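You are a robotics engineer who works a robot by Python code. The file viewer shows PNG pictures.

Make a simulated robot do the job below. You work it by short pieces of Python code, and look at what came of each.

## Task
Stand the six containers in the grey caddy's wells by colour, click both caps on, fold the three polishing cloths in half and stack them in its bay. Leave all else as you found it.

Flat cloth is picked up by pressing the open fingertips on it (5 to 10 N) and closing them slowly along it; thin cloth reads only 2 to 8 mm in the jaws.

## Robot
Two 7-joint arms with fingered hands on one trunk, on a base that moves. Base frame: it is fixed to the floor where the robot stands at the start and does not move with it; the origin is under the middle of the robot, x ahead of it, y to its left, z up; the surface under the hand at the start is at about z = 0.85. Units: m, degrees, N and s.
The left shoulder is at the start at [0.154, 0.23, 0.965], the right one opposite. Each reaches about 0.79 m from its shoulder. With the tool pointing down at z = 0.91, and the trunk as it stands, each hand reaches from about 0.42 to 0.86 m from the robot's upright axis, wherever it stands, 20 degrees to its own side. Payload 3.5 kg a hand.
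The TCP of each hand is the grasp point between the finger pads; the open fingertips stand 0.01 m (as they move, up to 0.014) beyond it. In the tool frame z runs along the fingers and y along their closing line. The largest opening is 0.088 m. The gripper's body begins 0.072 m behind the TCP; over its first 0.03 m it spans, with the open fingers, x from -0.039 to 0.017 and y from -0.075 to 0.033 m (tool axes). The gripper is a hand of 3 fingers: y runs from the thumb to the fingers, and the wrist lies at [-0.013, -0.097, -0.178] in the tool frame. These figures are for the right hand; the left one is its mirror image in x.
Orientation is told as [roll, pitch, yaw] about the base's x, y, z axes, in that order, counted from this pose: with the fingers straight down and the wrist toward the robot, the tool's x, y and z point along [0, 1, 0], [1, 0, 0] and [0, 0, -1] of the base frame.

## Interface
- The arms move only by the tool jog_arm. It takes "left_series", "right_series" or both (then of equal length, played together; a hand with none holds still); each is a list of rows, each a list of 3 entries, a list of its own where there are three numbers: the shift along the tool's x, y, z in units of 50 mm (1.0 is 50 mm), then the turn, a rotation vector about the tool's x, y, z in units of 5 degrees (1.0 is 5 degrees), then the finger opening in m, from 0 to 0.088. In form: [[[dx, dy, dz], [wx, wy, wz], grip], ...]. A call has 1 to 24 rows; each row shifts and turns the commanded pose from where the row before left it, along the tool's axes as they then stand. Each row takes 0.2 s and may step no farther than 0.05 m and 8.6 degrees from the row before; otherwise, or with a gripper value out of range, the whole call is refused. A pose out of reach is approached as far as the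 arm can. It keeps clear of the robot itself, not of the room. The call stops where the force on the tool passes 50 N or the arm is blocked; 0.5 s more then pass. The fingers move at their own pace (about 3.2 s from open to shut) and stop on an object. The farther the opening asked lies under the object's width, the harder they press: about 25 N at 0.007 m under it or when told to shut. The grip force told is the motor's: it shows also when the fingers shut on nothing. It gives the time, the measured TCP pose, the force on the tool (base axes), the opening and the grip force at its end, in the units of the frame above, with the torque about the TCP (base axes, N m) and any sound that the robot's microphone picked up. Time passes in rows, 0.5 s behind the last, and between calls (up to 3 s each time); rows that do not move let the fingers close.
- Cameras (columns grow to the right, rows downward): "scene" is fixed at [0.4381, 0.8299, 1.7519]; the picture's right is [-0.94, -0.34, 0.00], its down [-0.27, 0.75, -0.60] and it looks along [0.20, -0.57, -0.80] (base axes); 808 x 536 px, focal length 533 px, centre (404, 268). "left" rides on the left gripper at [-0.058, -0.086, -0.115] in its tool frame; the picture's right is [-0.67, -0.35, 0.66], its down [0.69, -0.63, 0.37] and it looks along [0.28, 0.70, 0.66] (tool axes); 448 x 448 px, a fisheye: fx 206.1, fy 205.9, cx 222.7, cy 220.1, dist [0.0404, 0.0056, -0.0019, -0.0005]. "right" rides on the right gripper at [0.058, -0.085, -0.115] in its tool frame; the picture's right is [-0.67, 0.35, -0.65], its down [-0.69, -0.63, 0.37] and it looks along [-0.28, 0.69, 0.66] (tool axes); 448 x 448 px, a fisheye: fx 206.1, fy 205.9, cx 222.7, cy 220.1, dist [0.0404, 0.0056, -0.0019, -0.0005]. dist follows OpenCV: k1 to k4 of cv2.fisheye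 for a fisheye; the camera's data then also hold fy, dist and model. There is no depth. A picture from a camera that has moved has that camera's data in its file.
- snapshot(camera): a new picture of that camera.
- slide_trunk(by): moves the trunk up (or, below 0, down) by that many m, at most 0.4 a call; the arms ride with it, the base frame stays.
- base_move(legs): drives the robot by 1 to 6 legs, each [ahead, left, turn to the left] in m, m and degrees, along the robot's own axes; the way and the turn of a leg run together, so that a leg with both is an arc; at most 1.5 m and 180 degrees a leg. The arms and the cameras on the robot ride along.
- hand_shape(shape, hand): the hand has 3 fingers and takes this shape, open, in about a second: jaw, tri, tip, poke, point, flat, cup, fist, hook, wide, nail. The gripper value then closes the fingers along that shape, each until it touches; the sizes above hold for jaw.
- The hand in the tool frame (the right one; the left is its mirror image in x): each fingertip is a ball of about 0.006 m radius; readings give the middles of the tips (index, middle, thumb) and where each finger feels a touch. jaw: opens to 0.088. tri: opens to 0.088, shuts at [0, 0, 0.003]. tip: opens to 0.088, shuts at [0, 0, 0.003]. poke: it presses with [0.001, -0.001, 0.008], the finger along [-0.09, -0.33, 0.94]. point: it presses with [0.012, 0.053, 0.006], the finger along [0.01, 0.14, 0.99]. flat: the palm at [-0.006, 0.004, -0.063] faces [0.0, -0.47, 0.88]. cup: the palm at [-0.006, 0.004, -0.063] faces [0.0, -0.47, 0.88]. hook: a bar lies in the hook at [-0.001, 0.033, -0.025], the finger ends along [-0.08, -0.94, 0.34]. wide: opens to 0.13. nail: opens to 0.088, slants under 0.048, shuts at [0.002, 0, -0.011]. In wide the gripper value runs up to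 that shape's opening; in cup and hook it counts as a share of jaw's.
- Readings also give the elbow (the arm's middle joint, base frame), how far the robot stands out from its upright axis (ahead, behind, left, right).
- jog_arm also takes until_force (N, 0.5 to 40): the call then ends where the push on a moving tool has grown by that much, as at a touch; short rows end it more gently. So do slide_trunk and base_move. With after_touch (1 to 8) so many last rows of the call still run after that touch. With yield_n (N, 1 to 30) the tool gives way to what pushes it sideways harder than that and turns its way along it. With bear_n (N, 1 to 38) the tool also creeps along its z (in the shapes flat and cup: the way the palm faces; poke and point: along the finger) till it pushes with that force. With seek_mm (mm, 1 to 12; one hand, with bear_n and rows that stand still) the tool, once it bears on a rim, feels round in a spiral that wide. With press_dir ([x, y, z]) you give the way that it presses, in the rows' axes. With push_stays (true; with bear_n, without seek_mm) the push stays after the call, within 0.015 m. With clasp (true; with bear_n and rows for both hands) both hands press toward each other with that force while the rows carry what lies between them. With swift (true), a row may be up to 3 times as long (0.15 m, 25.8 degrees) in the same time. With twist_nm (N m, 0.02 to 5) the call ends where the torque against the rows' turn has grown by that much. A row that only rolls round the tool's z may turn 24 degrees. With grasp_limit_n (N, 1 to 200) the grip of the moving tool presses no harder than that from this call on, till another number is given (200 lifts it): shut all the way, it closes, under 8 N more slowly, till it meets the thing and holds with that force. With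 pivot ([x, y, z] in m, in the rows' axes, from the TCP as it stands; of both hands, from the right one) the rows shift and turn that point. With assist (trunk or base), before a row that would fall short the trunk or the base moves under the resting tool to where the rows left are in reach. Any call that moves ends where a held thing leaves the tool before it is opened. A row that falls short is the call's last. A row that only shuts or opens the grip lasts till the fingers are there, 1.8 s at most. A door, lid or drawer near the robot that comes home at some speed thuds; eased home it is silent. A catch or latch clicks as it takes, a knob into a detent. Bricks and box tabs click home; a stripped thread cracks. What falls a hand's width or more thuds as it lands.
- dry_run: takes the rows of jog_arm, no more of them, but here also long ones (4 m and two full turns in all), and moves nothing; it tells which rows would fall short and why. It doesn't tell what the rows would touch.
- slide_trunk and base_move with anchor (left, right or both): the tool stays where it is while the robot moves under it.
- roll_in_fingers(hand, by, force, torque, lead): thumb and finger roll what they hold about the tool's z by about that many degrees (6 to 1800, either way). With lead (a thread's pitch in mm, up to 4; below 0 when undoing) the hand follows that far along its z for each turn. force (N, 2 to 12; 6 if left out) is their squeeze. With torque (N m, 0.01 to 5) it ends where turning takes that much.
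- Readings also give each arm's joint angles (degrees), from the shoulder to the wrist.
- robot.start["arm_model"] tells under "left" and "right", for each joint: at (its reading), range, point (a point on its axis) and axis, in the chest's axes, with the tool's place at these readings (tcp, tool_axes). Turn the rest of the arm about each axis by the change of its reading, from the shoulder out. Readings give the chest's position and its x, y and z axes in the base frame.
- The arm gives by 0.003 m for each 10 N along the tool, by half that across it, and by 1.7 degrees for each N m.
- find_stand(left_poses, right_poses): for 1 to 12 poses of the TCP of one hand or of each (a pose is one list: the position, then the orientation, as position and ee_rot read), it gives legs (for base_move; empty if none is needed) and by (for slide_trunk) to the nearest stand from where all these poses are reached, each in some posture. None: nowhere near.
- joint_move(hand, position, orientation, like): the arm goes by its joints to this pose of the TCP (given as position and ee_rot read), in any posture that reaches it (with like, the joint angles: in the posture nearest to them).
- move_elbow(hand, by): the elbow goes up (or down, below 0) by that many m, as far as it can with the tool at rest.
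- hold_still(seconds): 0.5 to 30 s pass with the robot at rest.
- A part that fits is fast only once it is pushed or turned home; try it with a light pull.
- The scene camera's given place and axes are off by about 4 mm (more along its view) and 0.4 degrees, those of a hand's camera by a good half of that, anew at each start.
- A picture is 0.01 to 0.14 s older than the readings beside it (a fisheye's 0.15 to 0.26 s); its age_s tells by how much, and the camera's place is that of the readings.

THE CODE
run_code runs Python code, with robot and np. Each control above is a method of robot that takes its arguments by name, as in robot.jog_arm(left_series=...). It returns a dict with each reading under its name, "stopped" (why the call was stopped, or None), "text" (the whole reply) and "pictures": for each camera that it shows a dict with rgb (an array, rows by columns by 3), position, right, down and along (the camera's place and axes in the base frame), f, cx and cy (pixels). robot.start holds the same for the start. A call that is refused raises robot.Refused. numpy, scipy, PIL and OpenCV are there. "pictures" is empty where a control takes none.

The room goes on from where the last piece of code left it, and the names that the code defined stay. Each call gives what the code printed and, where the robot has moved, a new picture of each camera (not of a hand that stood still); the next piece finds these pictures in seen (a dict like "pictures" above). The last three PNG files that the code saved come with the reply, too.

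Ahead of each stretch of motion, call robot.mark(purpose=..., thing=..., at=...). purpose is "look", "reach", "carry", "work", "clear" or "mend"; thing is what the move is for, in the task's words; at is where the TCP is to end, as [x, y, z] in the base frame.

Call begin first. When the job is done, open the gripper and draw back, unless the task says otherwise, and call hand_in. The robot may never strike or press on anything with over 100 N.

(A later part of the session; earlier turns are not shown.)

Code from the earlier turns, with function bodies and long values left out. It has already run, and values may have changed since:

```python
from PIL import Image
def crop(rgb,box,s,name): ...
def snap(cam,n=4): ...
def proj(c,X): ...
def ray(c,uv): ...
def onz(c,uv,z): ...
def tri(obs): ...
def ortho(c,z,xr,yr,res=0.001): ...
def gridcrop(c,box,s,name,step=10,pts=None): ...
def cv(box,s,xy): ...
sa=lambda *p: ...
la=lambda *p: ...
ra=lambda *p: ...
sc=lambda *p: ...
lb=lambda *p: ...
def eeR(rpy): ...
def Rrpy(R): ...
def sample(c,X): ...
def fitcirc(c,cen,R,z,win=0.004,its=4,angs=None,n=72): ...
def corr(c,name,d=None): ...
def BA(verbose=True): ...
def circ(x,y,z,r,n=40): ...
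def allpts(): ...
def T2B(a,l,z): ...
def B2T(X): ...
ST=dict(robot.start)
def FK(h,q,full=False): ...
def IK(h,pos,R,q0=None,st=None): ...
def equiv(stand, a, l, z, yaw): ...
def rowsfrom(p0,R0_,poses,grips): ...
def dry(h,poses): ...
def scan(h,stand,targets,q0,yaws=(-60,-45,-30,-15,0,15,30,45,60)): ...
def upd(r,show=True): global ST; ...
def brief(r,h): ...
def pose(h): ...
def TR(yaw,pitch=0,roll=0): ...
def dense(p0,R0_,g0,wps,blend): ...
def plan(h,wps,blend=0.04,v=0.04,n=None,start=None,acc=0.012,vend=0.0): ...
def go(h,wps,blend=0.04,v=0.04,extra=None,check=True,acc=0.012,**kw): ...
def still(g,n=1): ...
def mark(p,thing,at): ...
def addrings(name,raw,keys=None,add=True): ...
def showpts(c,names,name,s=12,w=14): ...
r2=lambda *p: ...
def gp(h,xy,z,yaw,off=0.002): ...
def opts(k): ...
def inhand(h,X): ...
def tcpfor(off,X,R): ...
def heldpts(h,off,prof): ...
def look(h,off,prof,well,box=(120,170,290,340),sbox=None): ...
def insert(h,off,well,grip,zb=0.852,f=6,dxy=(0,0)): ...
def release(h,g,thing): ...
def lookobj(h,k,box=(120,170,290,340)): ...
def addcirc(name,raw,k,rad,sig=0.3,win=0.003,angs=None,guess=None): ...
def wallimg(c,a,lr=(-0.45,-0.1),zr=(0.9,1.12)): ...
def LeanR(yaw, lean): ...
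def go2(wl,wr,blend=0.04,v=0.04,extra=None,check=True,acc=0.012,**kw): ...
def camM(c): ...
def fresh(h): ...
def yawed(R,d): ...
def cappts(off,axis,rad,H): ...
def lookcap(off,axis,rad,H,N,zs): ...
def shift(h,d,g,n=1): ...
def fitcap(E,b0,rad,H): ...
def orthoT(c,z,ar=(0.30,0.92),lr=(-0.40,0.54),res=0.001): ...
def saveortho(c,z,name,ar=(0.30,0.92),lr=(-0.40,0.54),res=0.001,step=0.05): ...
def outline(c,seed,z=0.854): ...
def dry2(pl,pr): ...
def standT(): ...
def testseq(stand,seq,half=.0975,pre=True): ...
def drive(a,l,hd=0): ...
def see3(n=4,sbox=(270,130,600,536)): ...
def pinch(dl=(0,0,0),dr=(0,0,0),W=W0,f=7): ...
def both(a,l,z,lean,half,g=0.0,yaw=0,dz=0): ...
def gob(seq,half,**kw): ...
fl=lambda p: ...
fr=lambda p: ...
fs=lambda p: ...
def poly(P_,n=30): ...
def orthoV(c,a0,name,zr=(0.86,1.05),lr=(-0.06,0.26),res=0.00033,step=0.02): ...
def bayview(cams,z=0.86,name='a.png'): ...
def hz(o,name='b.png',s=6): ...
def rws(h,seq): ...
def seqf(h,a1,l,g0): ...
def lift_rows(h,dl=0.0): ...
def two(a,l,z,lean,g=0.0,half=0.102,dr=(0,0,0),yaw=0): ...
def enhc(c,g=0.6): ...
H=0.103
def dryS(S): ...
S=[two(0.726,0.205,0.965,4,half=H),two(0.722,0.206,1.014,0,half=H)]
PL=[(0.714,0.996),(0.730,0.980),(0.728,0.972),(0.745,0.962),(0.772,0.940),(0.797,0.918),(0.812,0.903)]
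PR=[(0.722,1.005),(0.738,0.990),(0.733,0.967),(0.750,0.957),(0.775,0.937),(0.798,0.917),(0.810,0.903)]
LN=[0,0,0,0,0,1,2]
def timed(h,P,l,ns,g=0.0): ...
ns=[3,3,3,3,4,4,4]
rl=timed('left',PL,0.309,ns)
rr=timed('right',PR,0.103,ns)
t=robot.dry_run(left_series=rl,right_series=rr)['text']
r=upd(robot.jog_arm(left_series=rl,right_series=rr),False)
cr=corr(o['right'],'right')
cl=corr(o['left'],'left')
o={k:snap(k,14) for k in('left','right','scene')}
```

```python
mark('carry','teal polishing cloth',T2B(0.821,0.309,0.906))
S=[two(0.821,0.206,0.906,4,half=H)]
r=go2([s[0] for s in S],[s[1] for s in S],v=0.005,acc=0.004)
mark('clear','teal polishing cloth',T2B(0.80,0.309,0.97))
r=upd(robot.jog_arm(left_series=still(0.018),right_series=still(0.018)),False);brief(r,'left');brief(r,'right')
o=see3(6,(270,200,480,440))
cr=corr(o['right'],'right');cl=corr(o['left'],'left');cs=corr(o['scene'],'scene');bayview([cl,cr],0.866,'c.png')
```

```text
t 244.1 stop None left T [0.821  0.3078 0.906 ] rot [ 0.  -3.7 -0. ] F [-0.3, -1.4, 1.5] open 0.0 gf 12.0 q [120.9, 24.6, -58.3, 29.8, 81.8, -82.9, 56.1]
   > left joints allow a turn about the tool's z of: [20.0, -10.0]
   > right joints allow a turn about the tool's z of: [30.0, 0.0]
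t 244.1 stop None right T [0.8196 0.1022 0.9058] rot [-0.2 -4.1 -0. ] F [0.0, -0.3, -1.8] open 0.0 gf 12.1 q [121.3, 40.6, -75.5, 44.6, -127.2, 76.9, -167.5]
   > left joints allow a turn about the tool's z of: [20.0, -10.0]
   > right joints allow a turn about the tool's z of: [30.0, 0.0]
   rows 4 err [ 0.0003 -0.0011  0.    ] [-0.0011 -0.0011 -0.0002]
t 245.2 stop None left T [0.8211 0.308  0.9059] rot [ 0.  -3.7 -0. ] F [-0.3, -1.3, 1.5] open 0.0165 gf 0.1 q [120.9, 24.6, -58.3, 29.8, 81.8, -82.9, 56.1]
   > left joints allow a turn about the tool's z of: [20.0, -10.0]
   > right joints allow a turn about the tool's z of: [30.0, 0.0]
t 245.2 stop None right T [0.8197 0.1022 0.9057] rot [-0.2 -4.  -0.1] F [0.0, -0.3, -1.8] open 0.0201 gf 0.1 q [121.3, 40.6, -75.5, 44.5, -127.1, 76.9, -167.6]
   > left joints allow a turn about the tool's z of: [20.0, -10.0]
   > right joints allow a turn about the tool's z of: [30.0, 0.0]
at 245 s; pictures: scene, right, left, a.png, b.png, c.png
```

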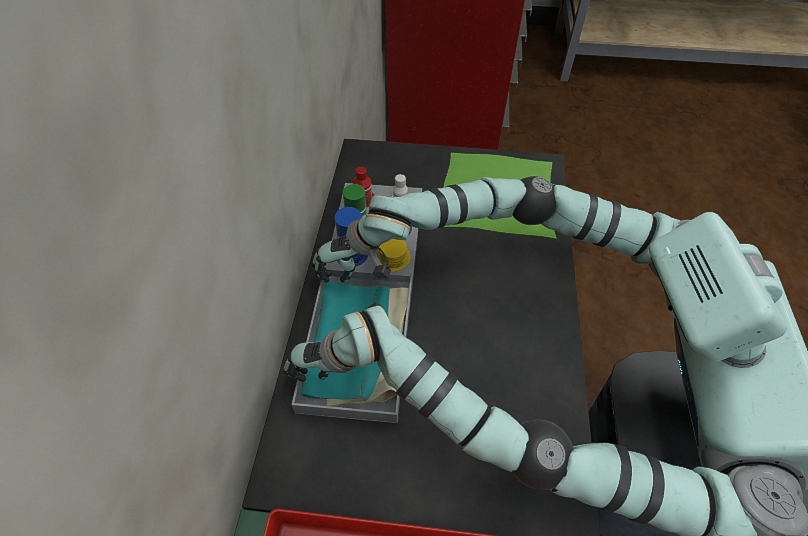

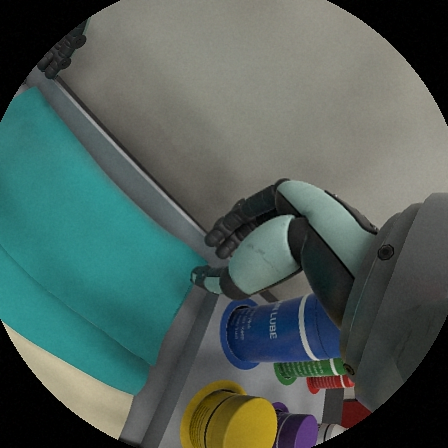

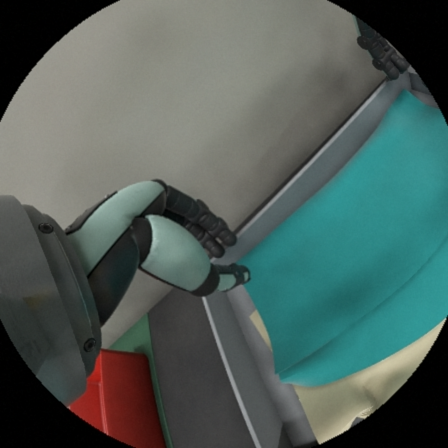

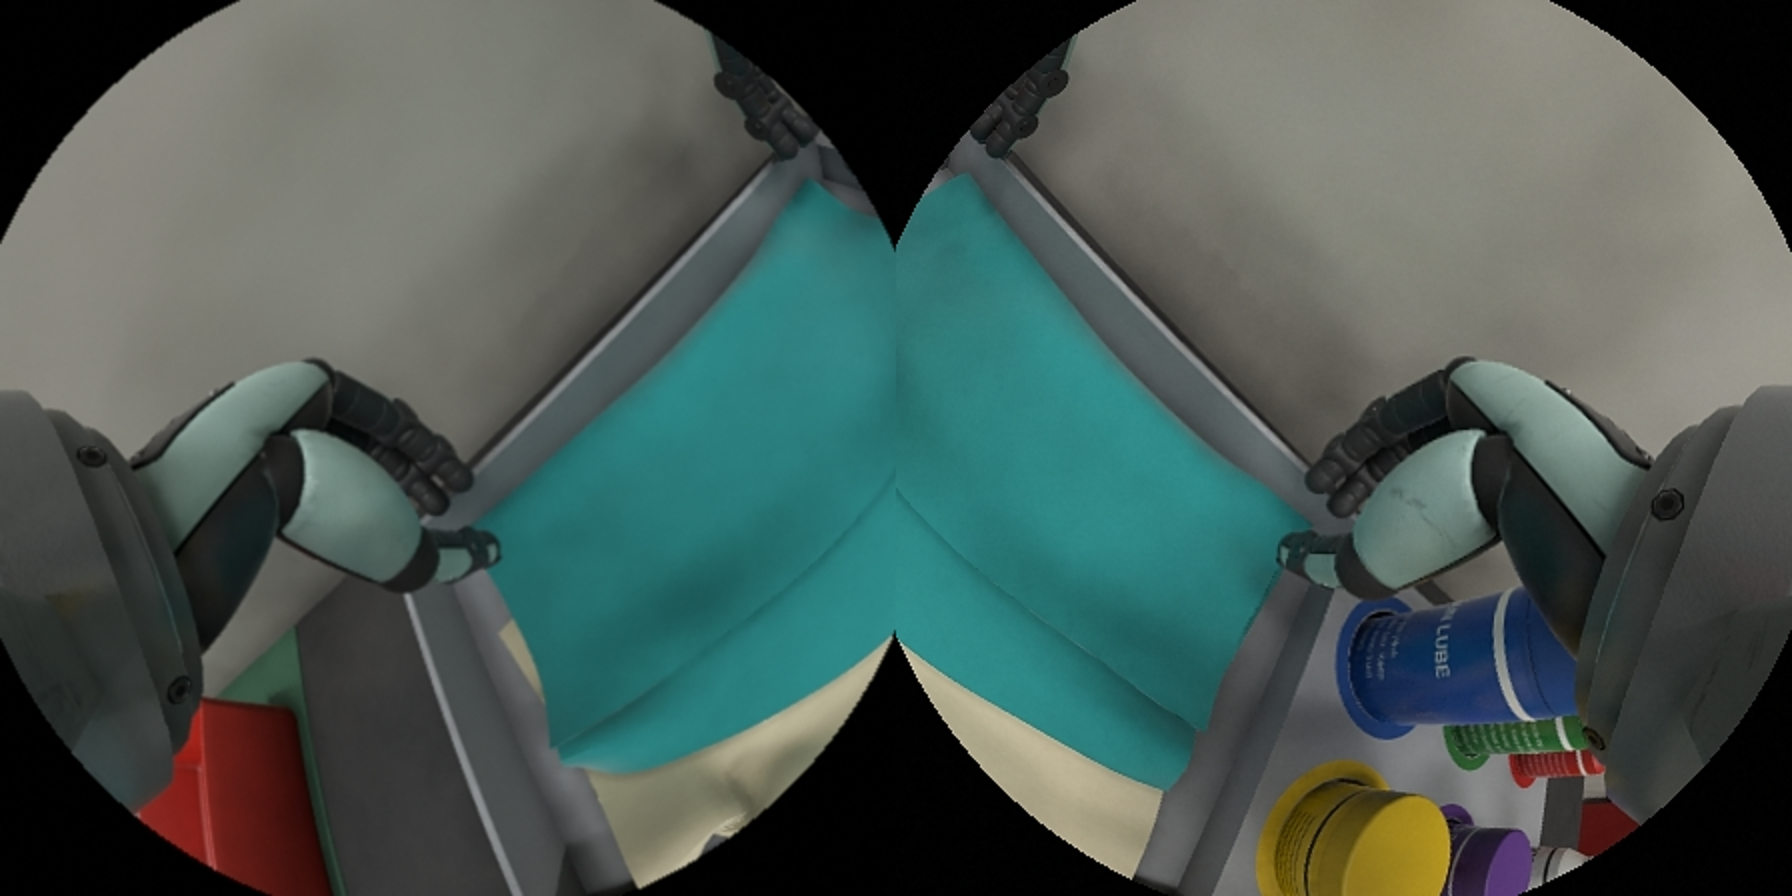

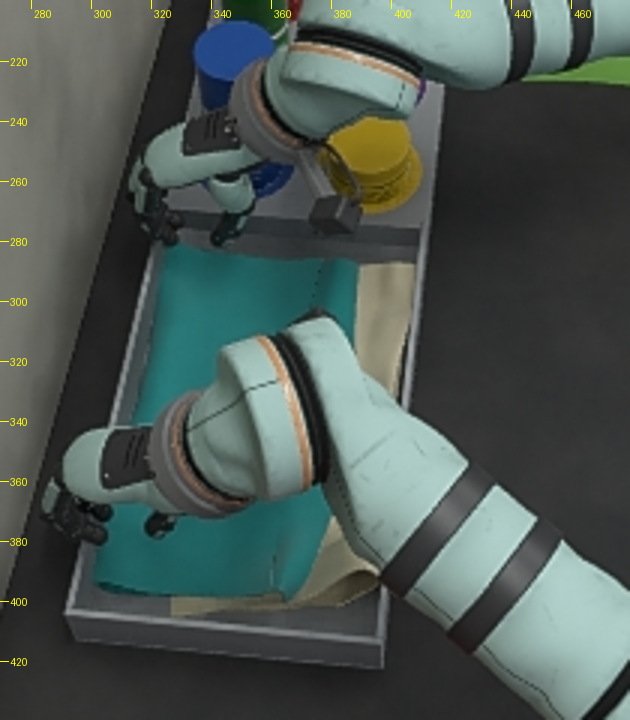

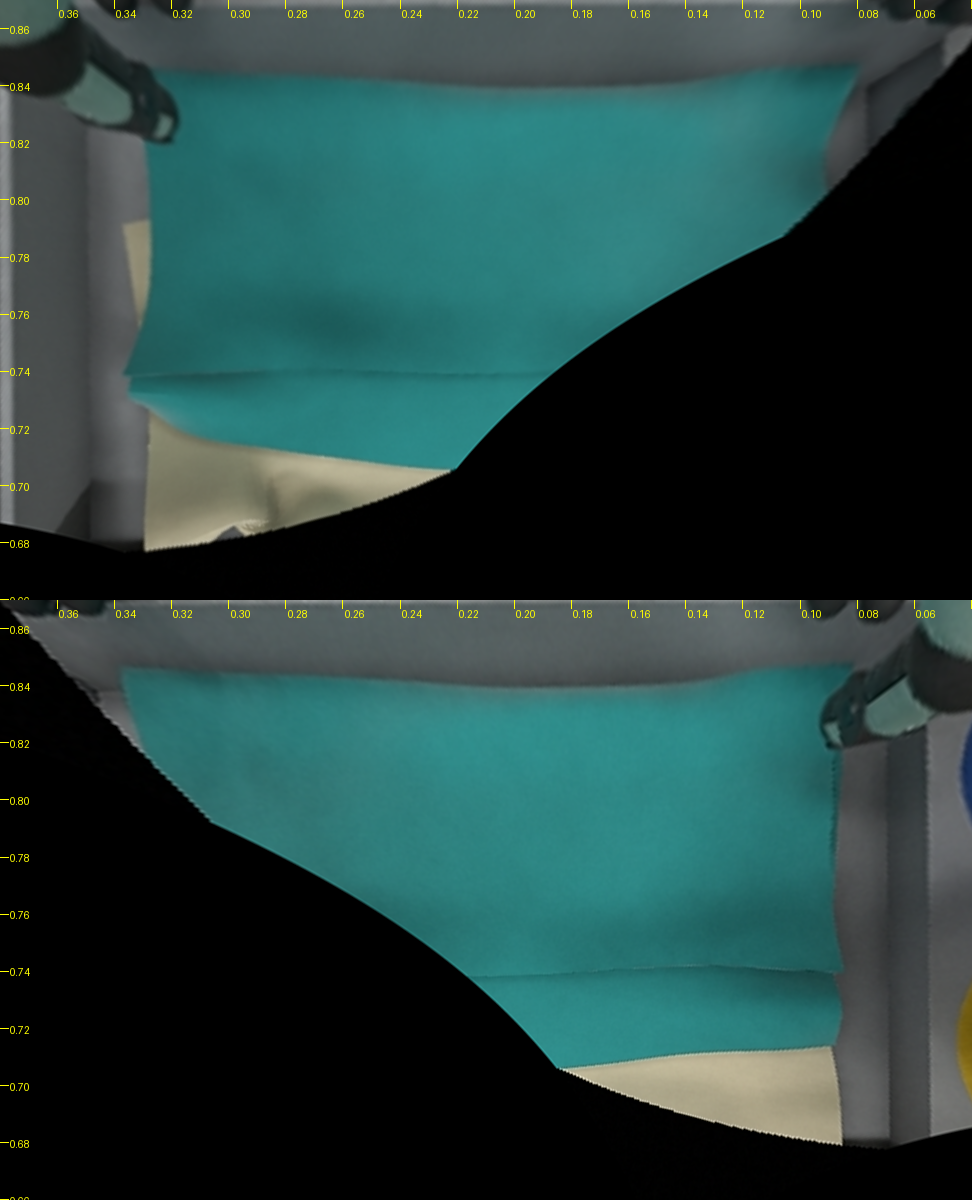

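```python
o={k:snap(k,14) for k in('left','right','scene')}
cr=corr(o['right'],'right');cl=corr(o['left'],'left');cs=corr(o['scene'],'scene')
def crop(c,box,s):
    gridcrop(enhc(c),box,s,'_t.png',step=5);return np.array(Image.open('_t.png'))
A=np.hstack([crop(o['scene'],(350,383,380,408),20),crop(o['scene'],(365,275,395,300),20)])
B=np.hstack([crop(o['left'],(262,360,302,393),15),crop(o['right'],(125,350,165,383),15)])
import os;os.remove('_t.png')
Image.fromarray(np.vstack([A,B])).save('a.png')
# stereo on the top layer's free edge: project at several heights
ims=[]
for z in(0.862,0.868,0.874):
    a_=orthoT(cl,z,(0.69,0.78),(0.07,0.35),0.0003).astype(float);b_=orthoT(cr,z,(0.69,0.78),(0.07,0.35),0.0003).astype(float)
    ims.append(np.dstack([a_[...,1]*1.6,b_[...,1]*1.6,b_[...,1]*1.6]))
Image.fromarray(np.clip(np.vstack(ims),0,255).astype(np.uint8)).save('b.png')
```

```text
at 245 s; pictures: a.png, b.png
```

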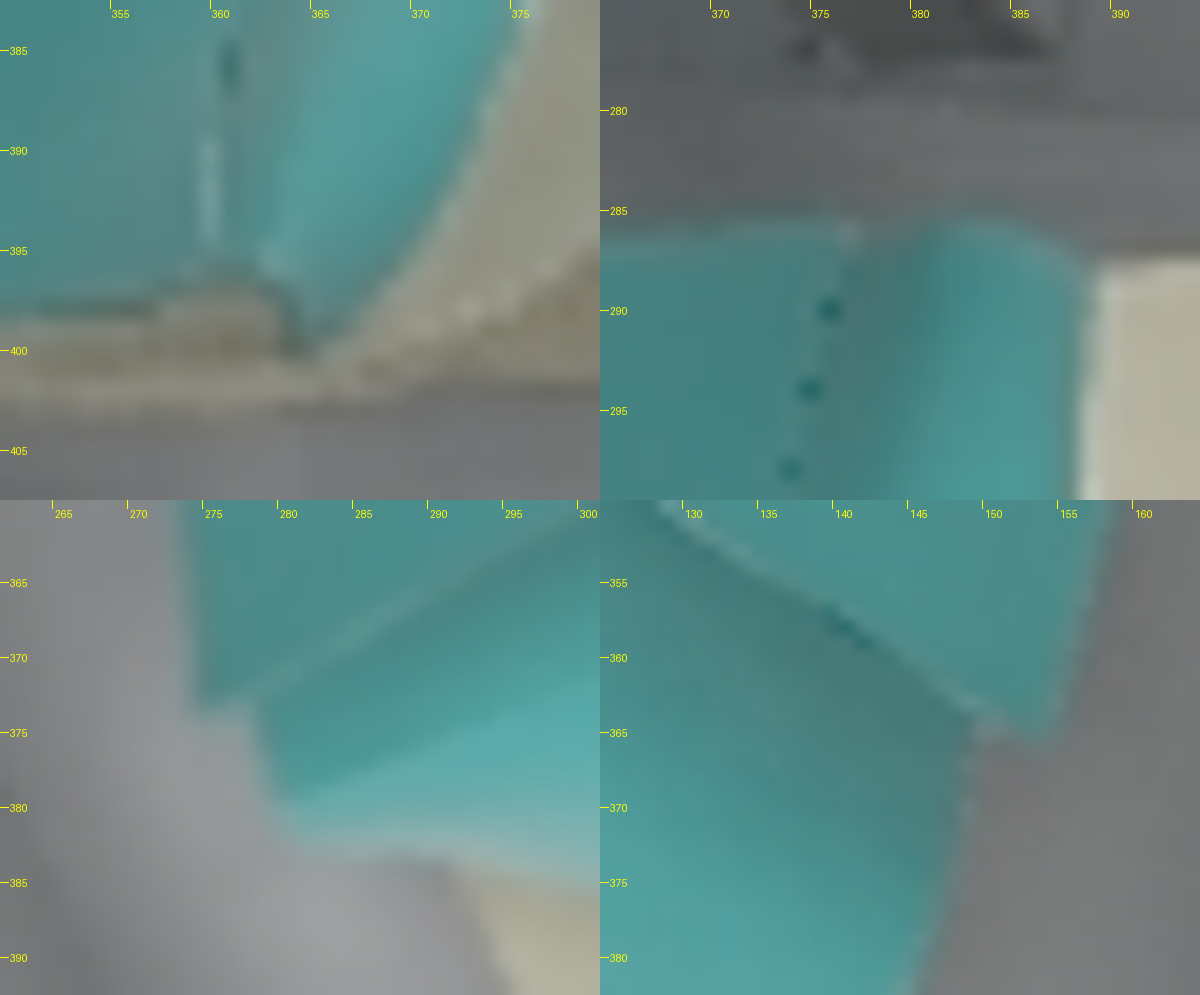

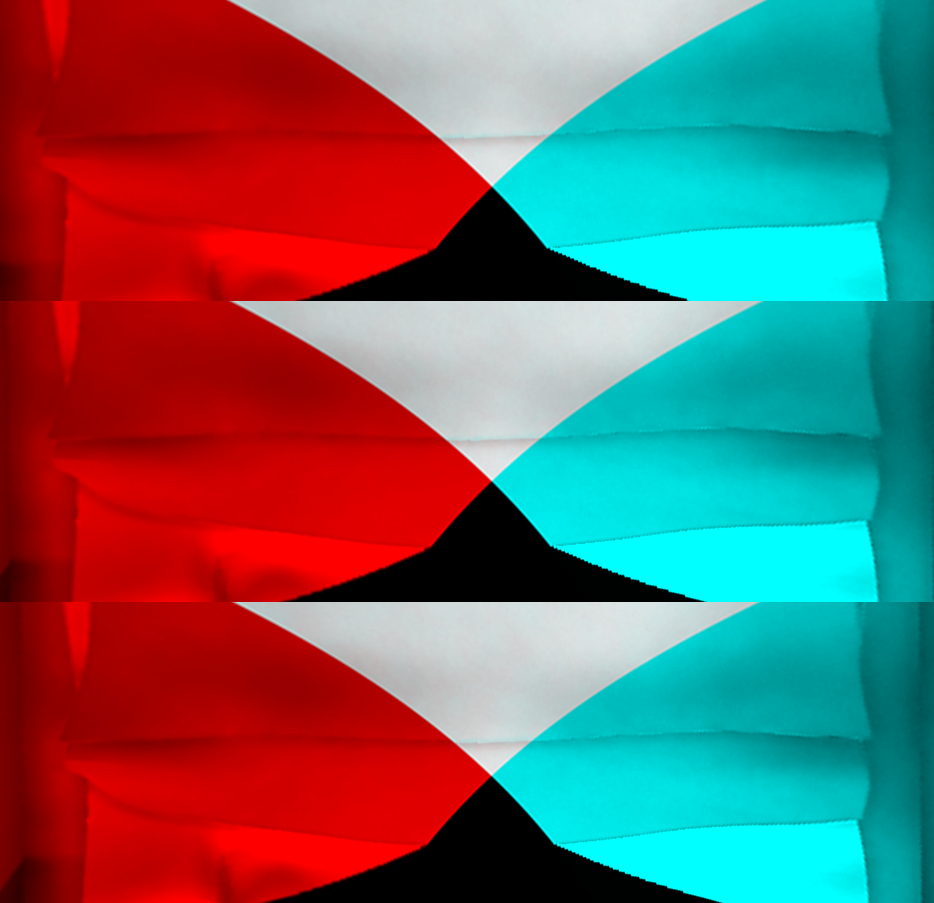

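```python
for nm,c2,a_,b_ in(('top L',cl,(360,396),(274.7,373.5)),('top R',cr,(377.3,286),(154,365.5)),('under R',cr,(389,288),(132.5,394)),('cream C',cl,(326.5,404),(249.5,315))):
    X=tri([(cs,a_),(c2,b_)]);print(nm,X[1],B2T(X[0]))
gridcrop(enhc(o['right']),(100,250,230,440),5,'a.png',step=10)
```

```text
top L [array([-0.5, -0. ]), array([0.6, 1. ])] [0.7374 0.3288 0.8796]
top R [array([-0.1,  0. ]), array([-0. ,  0.2])] [0.7404 0.0822 0.8601]
under R [array([-0.,  0.]), array([0.1, 0.1])] [0.7148 0.0928 0.8718]
cream C [array([0., 0.]), array([-0. , -0.1])] [0.7955 0.3405 0.8581]
at 245 s; pictures: a.png
```

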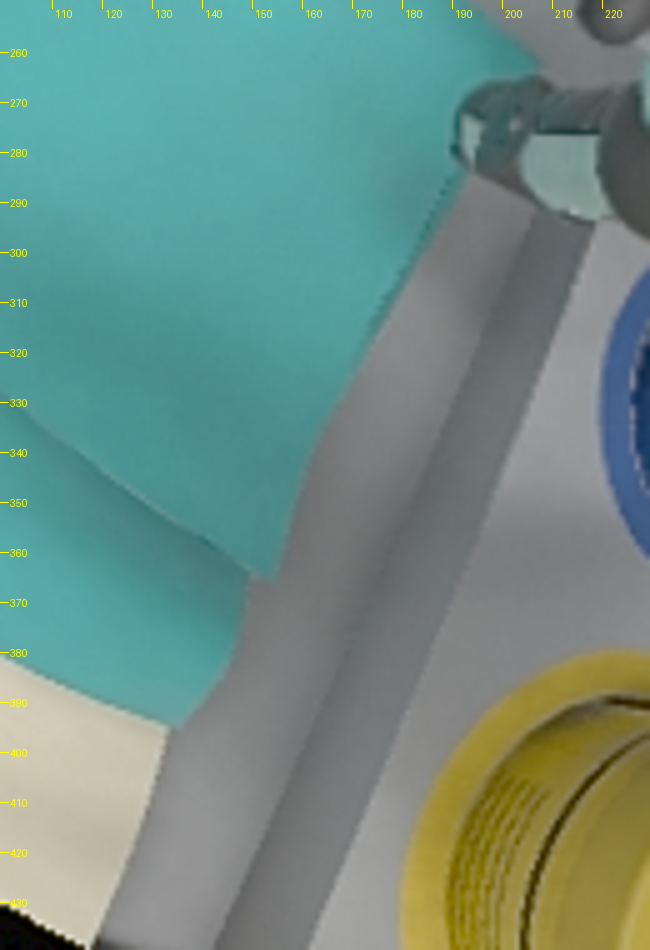

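```python
mark('work','teal polishing cloth',T2B(0.749,0.292,0.880))
H2=0.083;g=0.018
S=[two(0.785,0.208,0.910,12,g,half=H2+0.003),two(0.774,0.208,0.895,15,g,half=H2),two(0.772,0.208,0.880,15,g,half=H2)]
r=go2([s[0] for s in S],[s[1] for s in S],blend=0.008,v=0.014,acc=0.006)
S=[two(0.750,0.208,0.880,15,g,half=H2),two(0.748,0.208,0.925,12,g,half=H2)]
r=go2([s[0] for s in S],[s[1] for s in S],blend=0.002,v=0.007,acc=0.004)
o=see3(6,(270,200,480,440))
cr=corr(o['right'],'right');cl=corr(o['left'],'left');cs=corr(o['scene'],'scene');bayview([cl,cr],0.874,'c.png')
```

```text
t 248.0 stop None left T [0.7724 0.2916 0.8797] rot [ -0.2 -15.3   0.3] F [1.5, -1.5, 1.1] open 0.0165 gf 0.1 q [111.5, 39.9, -64.7, 74.0, 70.2, -86.5, 87.6]
   > left joints allow a turn about the tool's z of: [80.0, -60.0]
   > right joints allow a turn about the tool's z of: [80.0, -30.0]
t 248.0 stop None right T [0.7717 0.1252 0.881 ] rot [  0.3 -15.    0.1] F [2.2, 0.5, -0.5] open 0.0198 gf 0.0 q [116.7, 53.5, -78.0, 80.9, -145.0, 73.9, -137.0]
   > left joints allow a turn about the tool's z of: [80.0, -60.0]
   > right joints allow a turn about the tool's z of: [80.0, -30.0]
   rows 8 err [ 0.0002  0.0007 -0.0003] [-0.0004  0.0002  0.001 ]
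t 250.9 stop None left T [0.7481 0.2907 0.9263] rot [  0.1 -11.9   0.1] F [0.1, -2.5, -0.7] open 0.0165 gf 0.1 q [115.8, 41.0, -62.0, 75.4, 80.2, -95.8, 88.2]
   > left joints allow a turn about the tool's z of: [90.0, -60.0]
   > right joints allow a turn about the tool's z of: [80.0, -20.0]
t 250.9 stop None right T [0.7483 0.1255 0.9247] rot [ -0.3 -11.9   0.2] F [1.9, 0.2, -1.0] open 0.0198 gf 0.1 q [121.3, 55.2, -76.4, 82.3, -140.8, 81.9, -143.5]
   > left joints allow a turn about the tool's z of: [90.0, -60.0]
   > right joints allow a turn about the tool's z of: [80.0, -20.0]
   rows 12 err [ 0.0001 -0.0003  0.0013] [ 0.0001  0.0006 -0.0003]
at 251 s; pictures: scene, right, left, a.png, b.png, c.png
```

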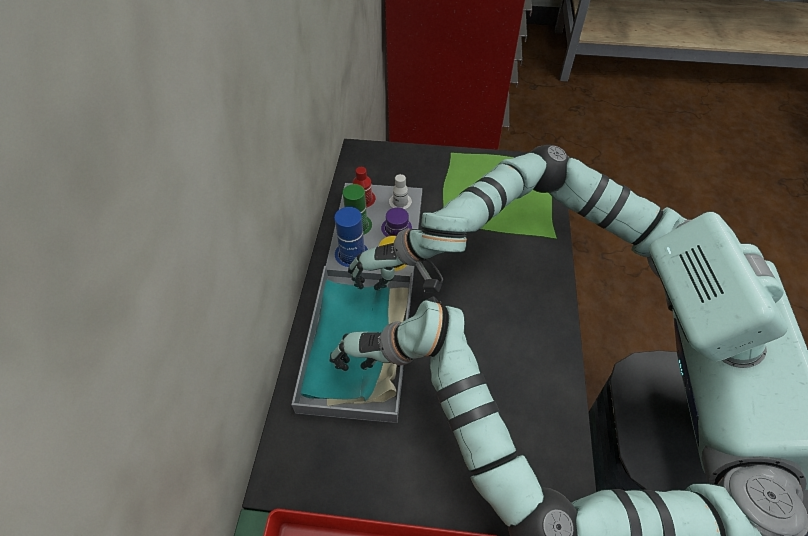

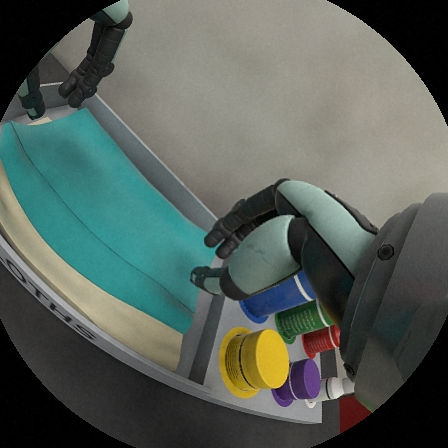

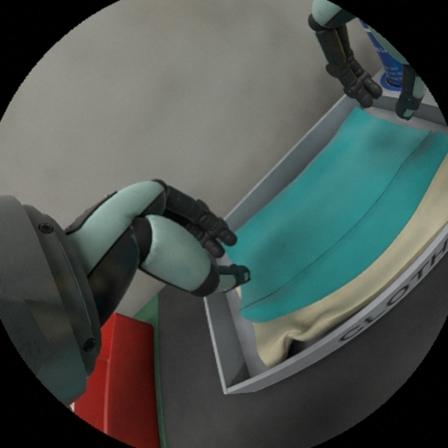

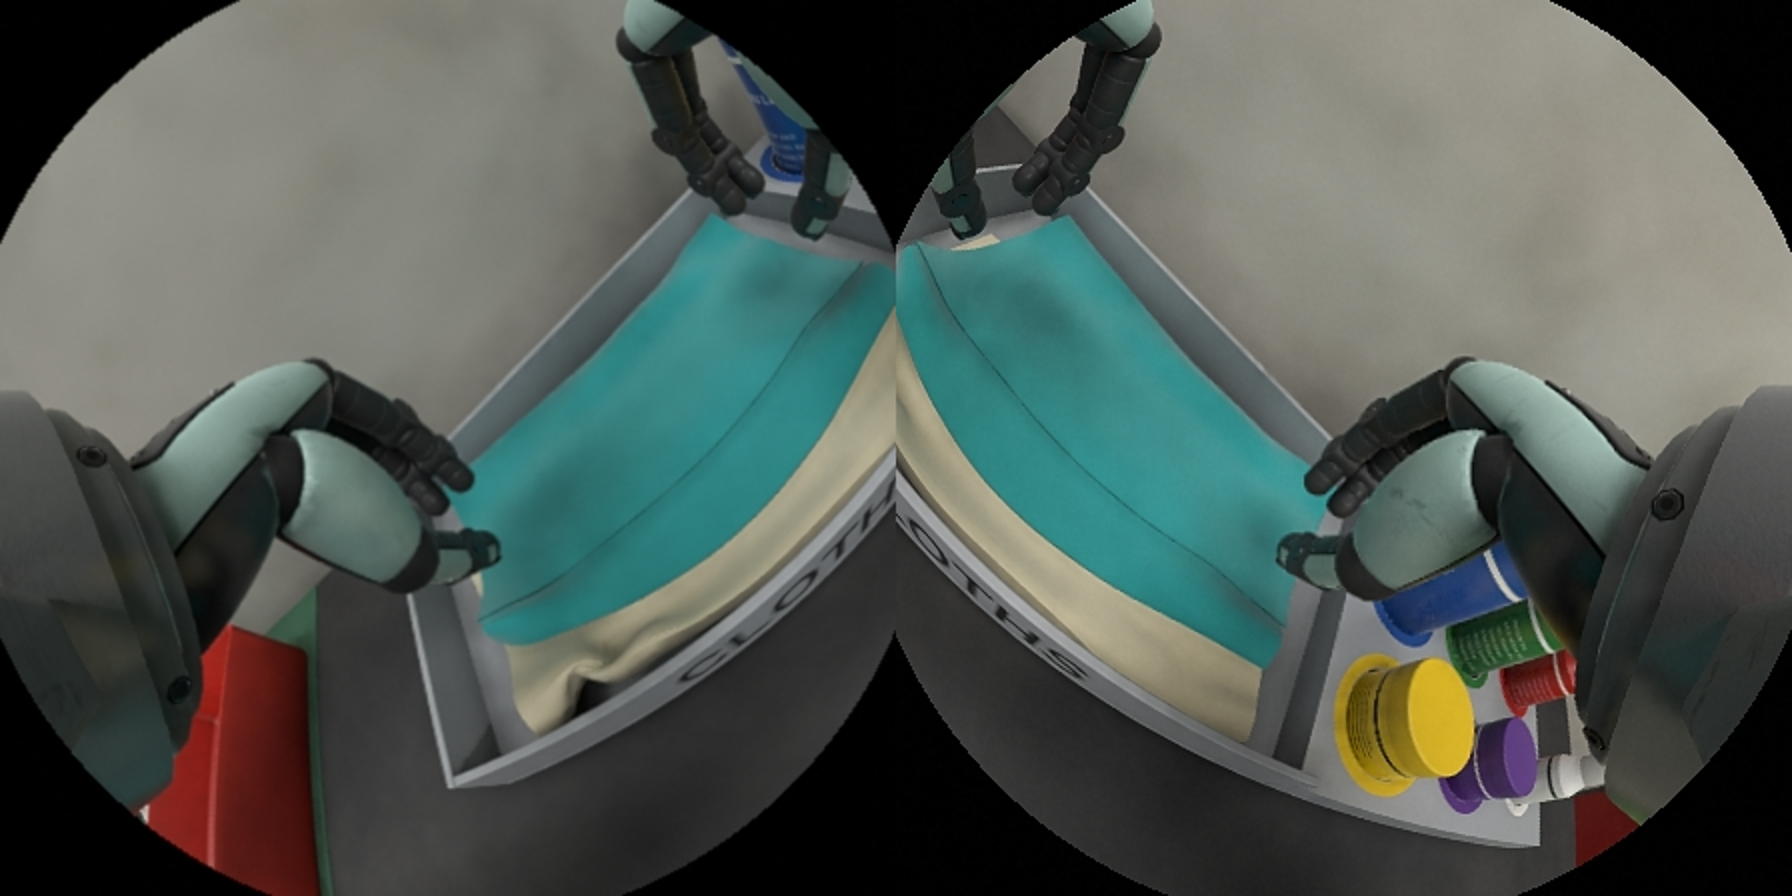

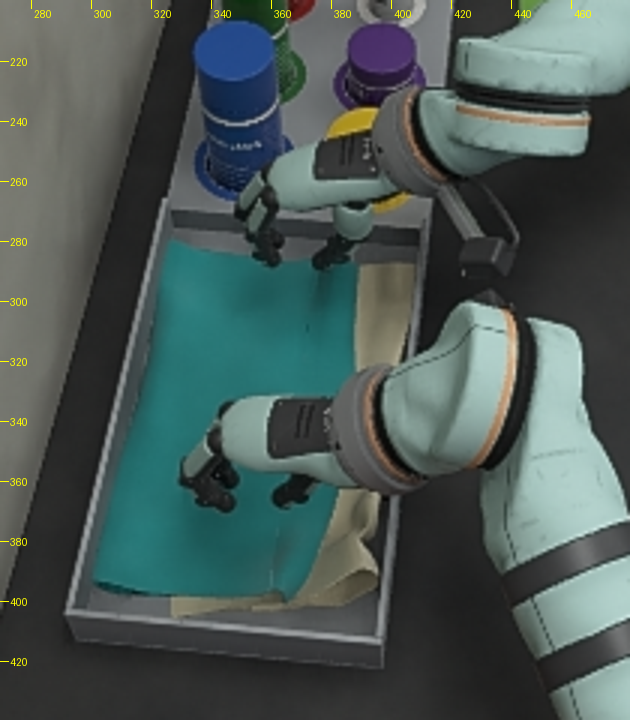

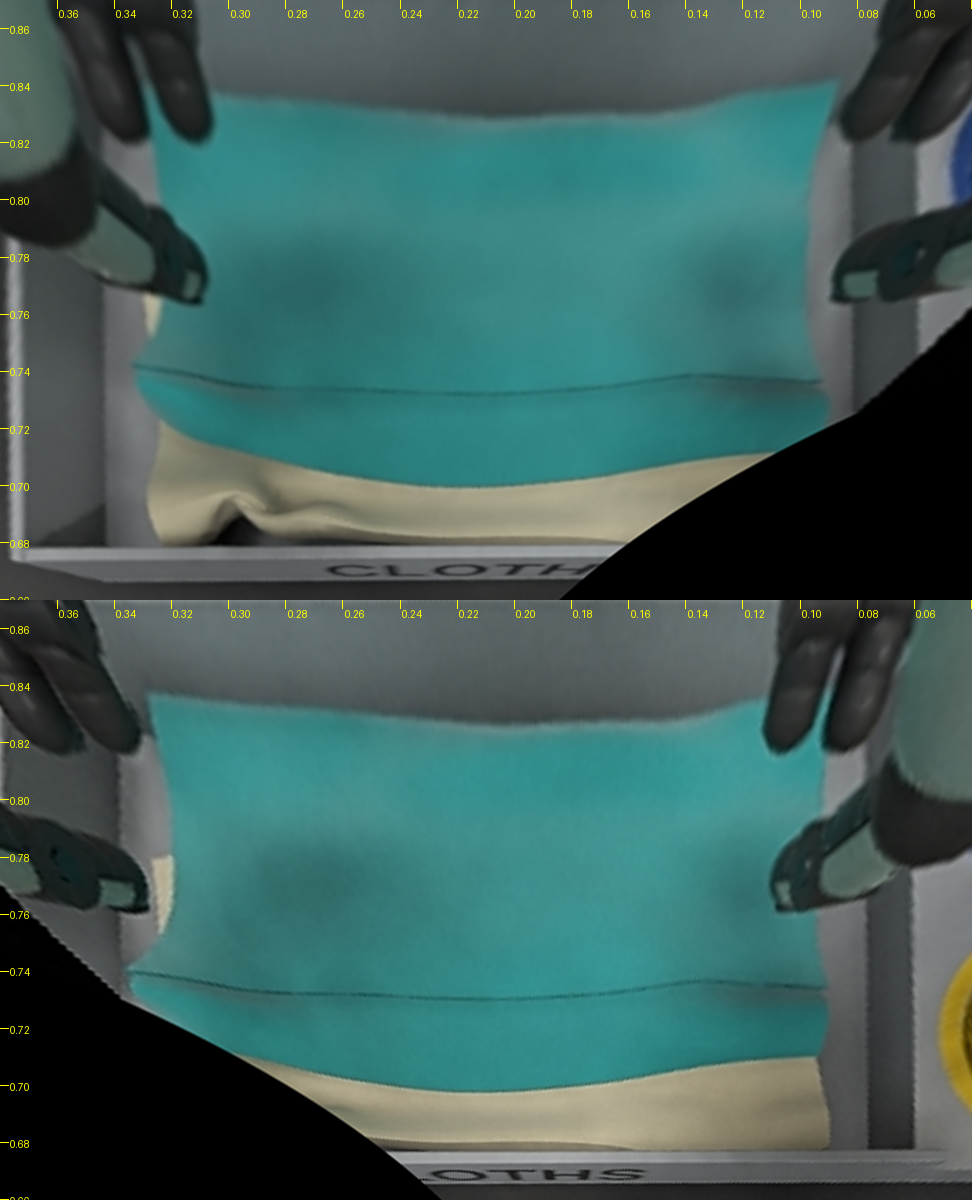

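```python
mark('mend','teal polishing cloth',T2B(0.752,0.292,0.873))
S=[two(0.770,0.208,0.895,15,g,half=H2),two(0.772,0.208,0.8725,15,g,half=H2)]
r=go2([s[0] for s in S],[s[1] for s in S],blend=0.01,v=0.014,acc=0.006)
S=[two(0.752,0.208,0.8725,15,g,half=H2)]
r=go2([s[0] for s in S],[s[1] for s in S],v=0.005,acc=0.004)
o=see3(6,(270,200,480,440))
cr=corr(o['right'],'right');cl=corr(o['left'],'left');cs=corr(o['scene'],'scene');bayview([cl,cr],0.863,'c.png')
```

```text
t 253.7 stop stopped in row 7 (left hand): the arm was blocked (forearm on something outside); the commanded pose is now the measured one left T [0.7711 0.2915 0.8801] rot [  0.3 -15.3  -0.3] F [1.8, -0.6, -1.7] open 0.0165 gf 0.1 q [112.8, 40.5, -67.6, 74.3, 71.1, -84.8, 87.8]
   > left joints allow a turn about the tool's z of: [80.0, -60.0]
   > right joints allow a turn about the tool's z of: [80.0, -30.0]
   > the left forearm leant on something, up to 54 N
   > hardest press of base, trunk or arm so far: 54 N
   > stops so far: 1
   > stopped in row 7 (left hand): the arm was blocked (forearm on something outside); the commanded pose is now the measured one
t 253.7 stop stopped in row 7 (left hand): the arm was blocked (forearm on something outside); the commanded pose is now the measured one right T [0.7708 0.1246 0.875 ] rot [  0.2 -15.3  -0.4] F [0.0, -1.3, -3.1] open 0.0162 gf 0.0 q [115.1, 53.2, -77.0, 81.5, -147.3, 74.5, -136.1]
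   > left joints allow a turn about the tool's z of: [80.0, -60.0]
   > right joints allow a turn about the tool's z of: [80.0, -30.0]
   > the left forearm leant on something, up to 54 N
   > hardest press of base, trunk or arm so far: 54 N
   > stops so far: 1
   > stopped in row 7 (left hand): the arm was blocked (forearm on something outside); the commanded pose is now the measured one
   rows 7 err [-0.001   0.0003  0.0076] [-0.0011 -0.0006  0.0025]
t 255.3 stop None left T [0.7519 0.2916 0.8728] rot [  0.2 -15.3  -0.2] F [0.6, -2.0, -0.6] open 0.0168 gf 0.1 q [111.5, 42.7, -67.8, 80.9, 71.2, -87.9, 92.7]
   > left joints allow a turn about the tool's z of: [100.0, -70.0]
   > right joints allow a turn about the tool's z of: [90.0, -30.0]
   > hardest press of base, trunk or arm so far: 54 N
   > stops so far: 1
t 255.3 stop None right T [0.7522 0.1249 0.8719] rot [  0.2 -14.8   0.1] F [1.5, 0.5, -0.4] open 0.0201 gf 0.2 q [114.9, 55.7, -77.4, 87.1, -148.1, 76.3, -134.2]
   > left joints allow a turn about the tool's z of: [100.0, -70.0]
   > right joints allow a turn about the tool's z of: [90.0, -30.0]
   > hardest press of base, trunk or arm so far: 54 N
   > stops so far: 1
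   rows 6 err [-0.0003  0.0006  0.0003] [ 0.0002 -0.0001 -0.0006]
at 255 s; hardest press of base, trunk or arm so far: 54 N; pictures: scene, right, left, a.png, b.png, c.png
```

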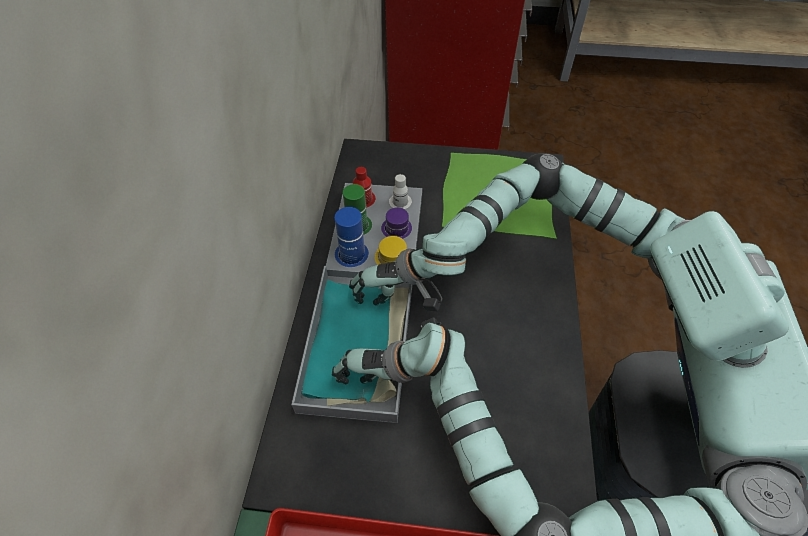

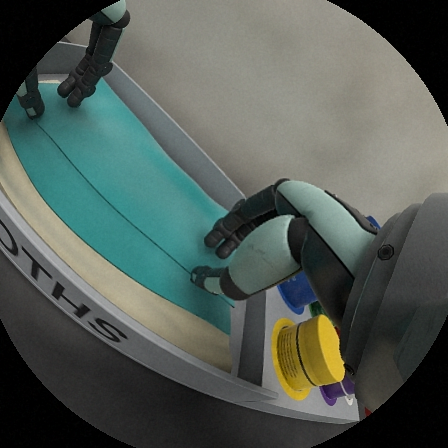

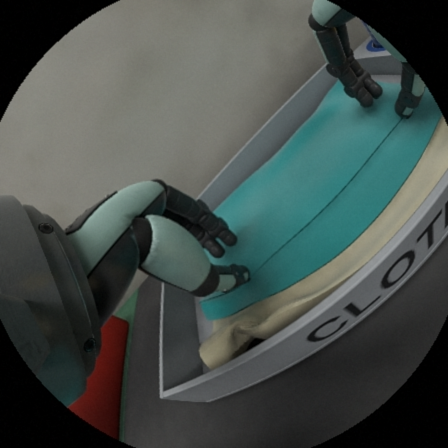

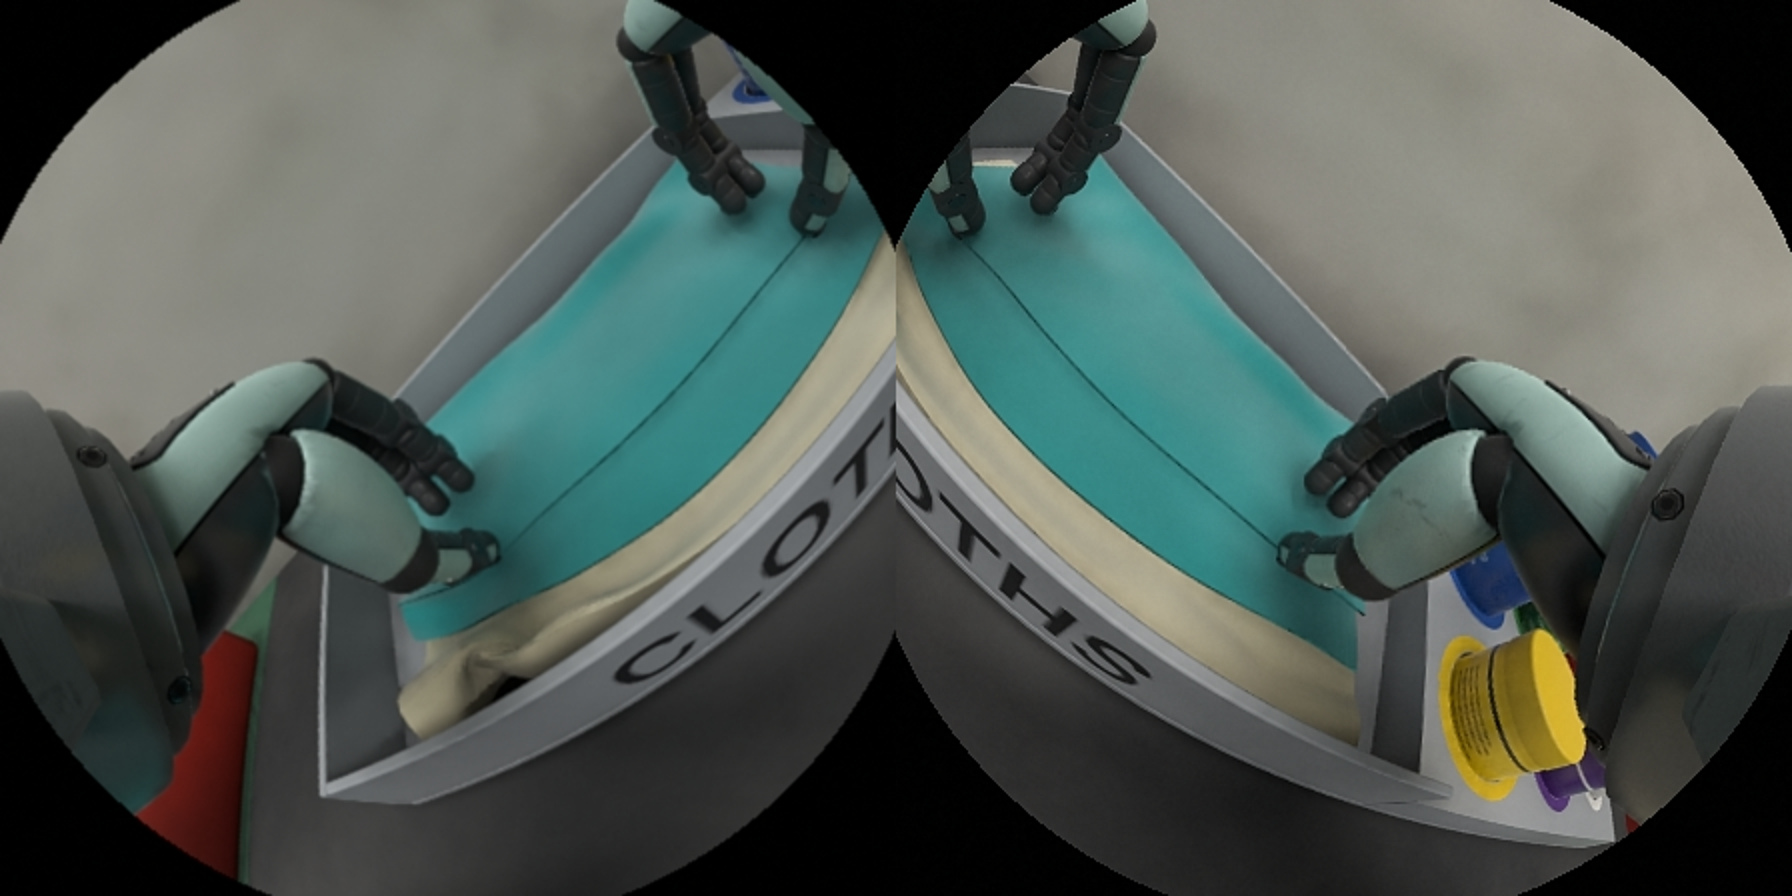

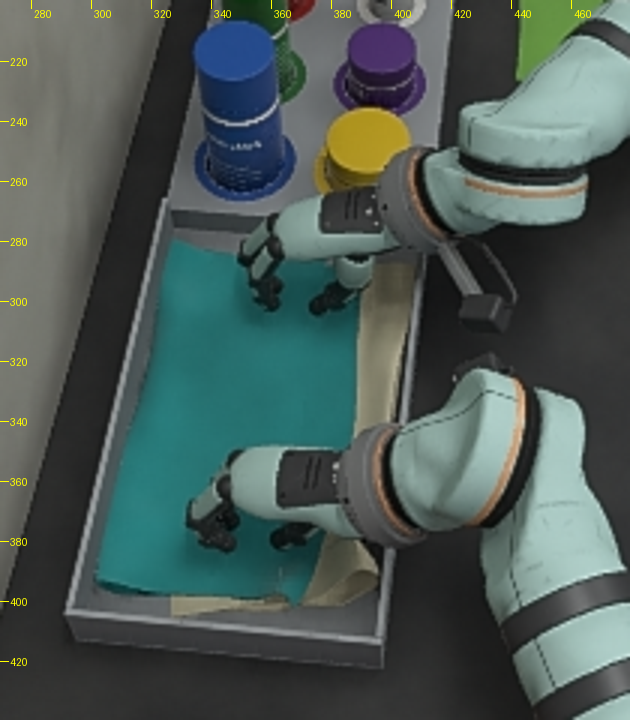

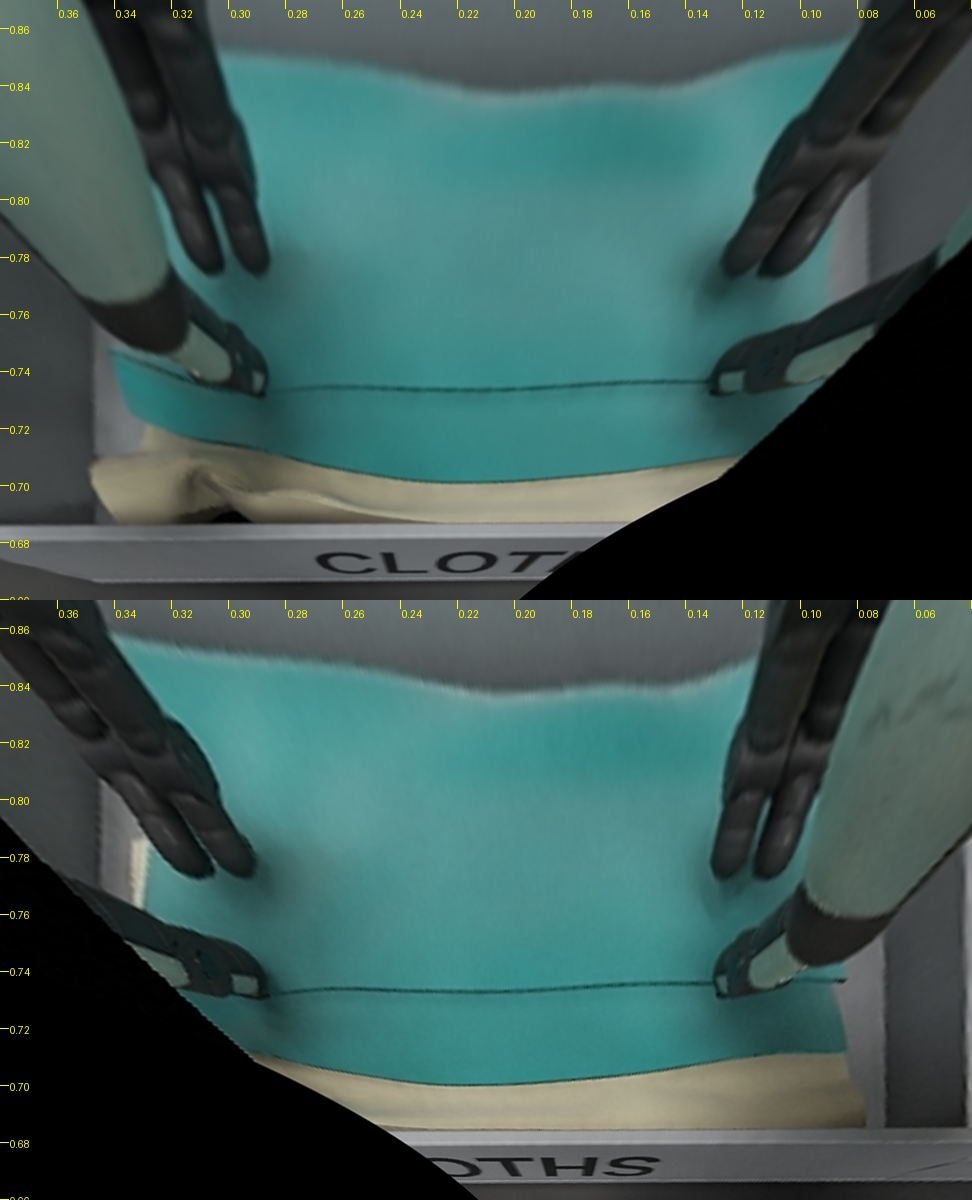

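```python
print(ST['text']);print('elbow T',B2T(ST['left_elbow']))
s_=snap('scene',10)
s0=robot.start['pictures']['scene'] if 'pictures' in robot.start else None
A=Image.fromarray(s0['rgb']).crop((230,440,630,536)).resize((1600,384),Image.BICUBIC);B=Image.fromarray(s_['rgb']).crop((230,440,630,536)).resize((1600,384),Image.BICUBIC)
Image.fromarray(np.vstack([np.array(A),np.array(B)])).save('a.png')
```

```text
time: 255.3
left_position: [0.6603, 0.463, 0.8728]
left_ee_rot: [0.2, -15.3, 13.6]
left_force: [0.6, -2.0, -0.6]
left_moment: [0.3, 0.03, 0.0]
left_opening: 0.0168
left_grasp_force: 0.1
left_shape: jaw
left_fingertips: [[-0.0048, 0.0155, 0.0037], [0.0104, 0.0149, 0.0033], [0.0001, -0.0149, 0.0029]]
left_joint angles: [111.5, 42.7, -67.8, 80.9, 71.2, -87.9, 92.7]
left_elbow: [0.309, 0.637, 0.986]
right_position: [0.7005, 0.3012, 0.8719]
right_ee_rot: [0.2, -14.8, 13.9]
right_force: [1.5, 0.5, -0.4]
right_moment: [0.07, 0.02, -0.11]
right_opening: 0.0201
right_grasp_force: 0.2
right_shape: jaw
right_fingertips: [[0.0047, 0.015, 0.0032], [-0.009, 0.0148, 0.0034], [-0.0004, -0.0156, 0.0008]]
right_joint angles: [114.9, 55.7, -77.4, 87.1, -148.1, 76.3, -134.2]
right_elbow: [0.44, -0.006, 1.014]
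left joints allow a turn about the tool's z of: [100.0, -70.0]
right joints allow a turn about the tool's z of: [90.0, -30.0]
trunk travel left (down, up): [-0.058, 0.396]
robot x, y, heading: [-0.0566, 0.2396, 13.7]
stands out: [0.79, 0.25, 0.36, 0.42]
chest position: [0.037, 0.2633, 0.9581]
chest axes: [[0.8892, 0.2149, -0.4038], [-0.2348, 0.972, 0.0002], [0.3926, 0.0946, 0.9148]]
hardest press of base, trunk or arm so far: 54 N
stops so far: 1
elbow T [0.4524 0.5446 0.986 ]
at 255 s; hardest press of base, trunk or arm so far: 54 N; pictures: a.png
```

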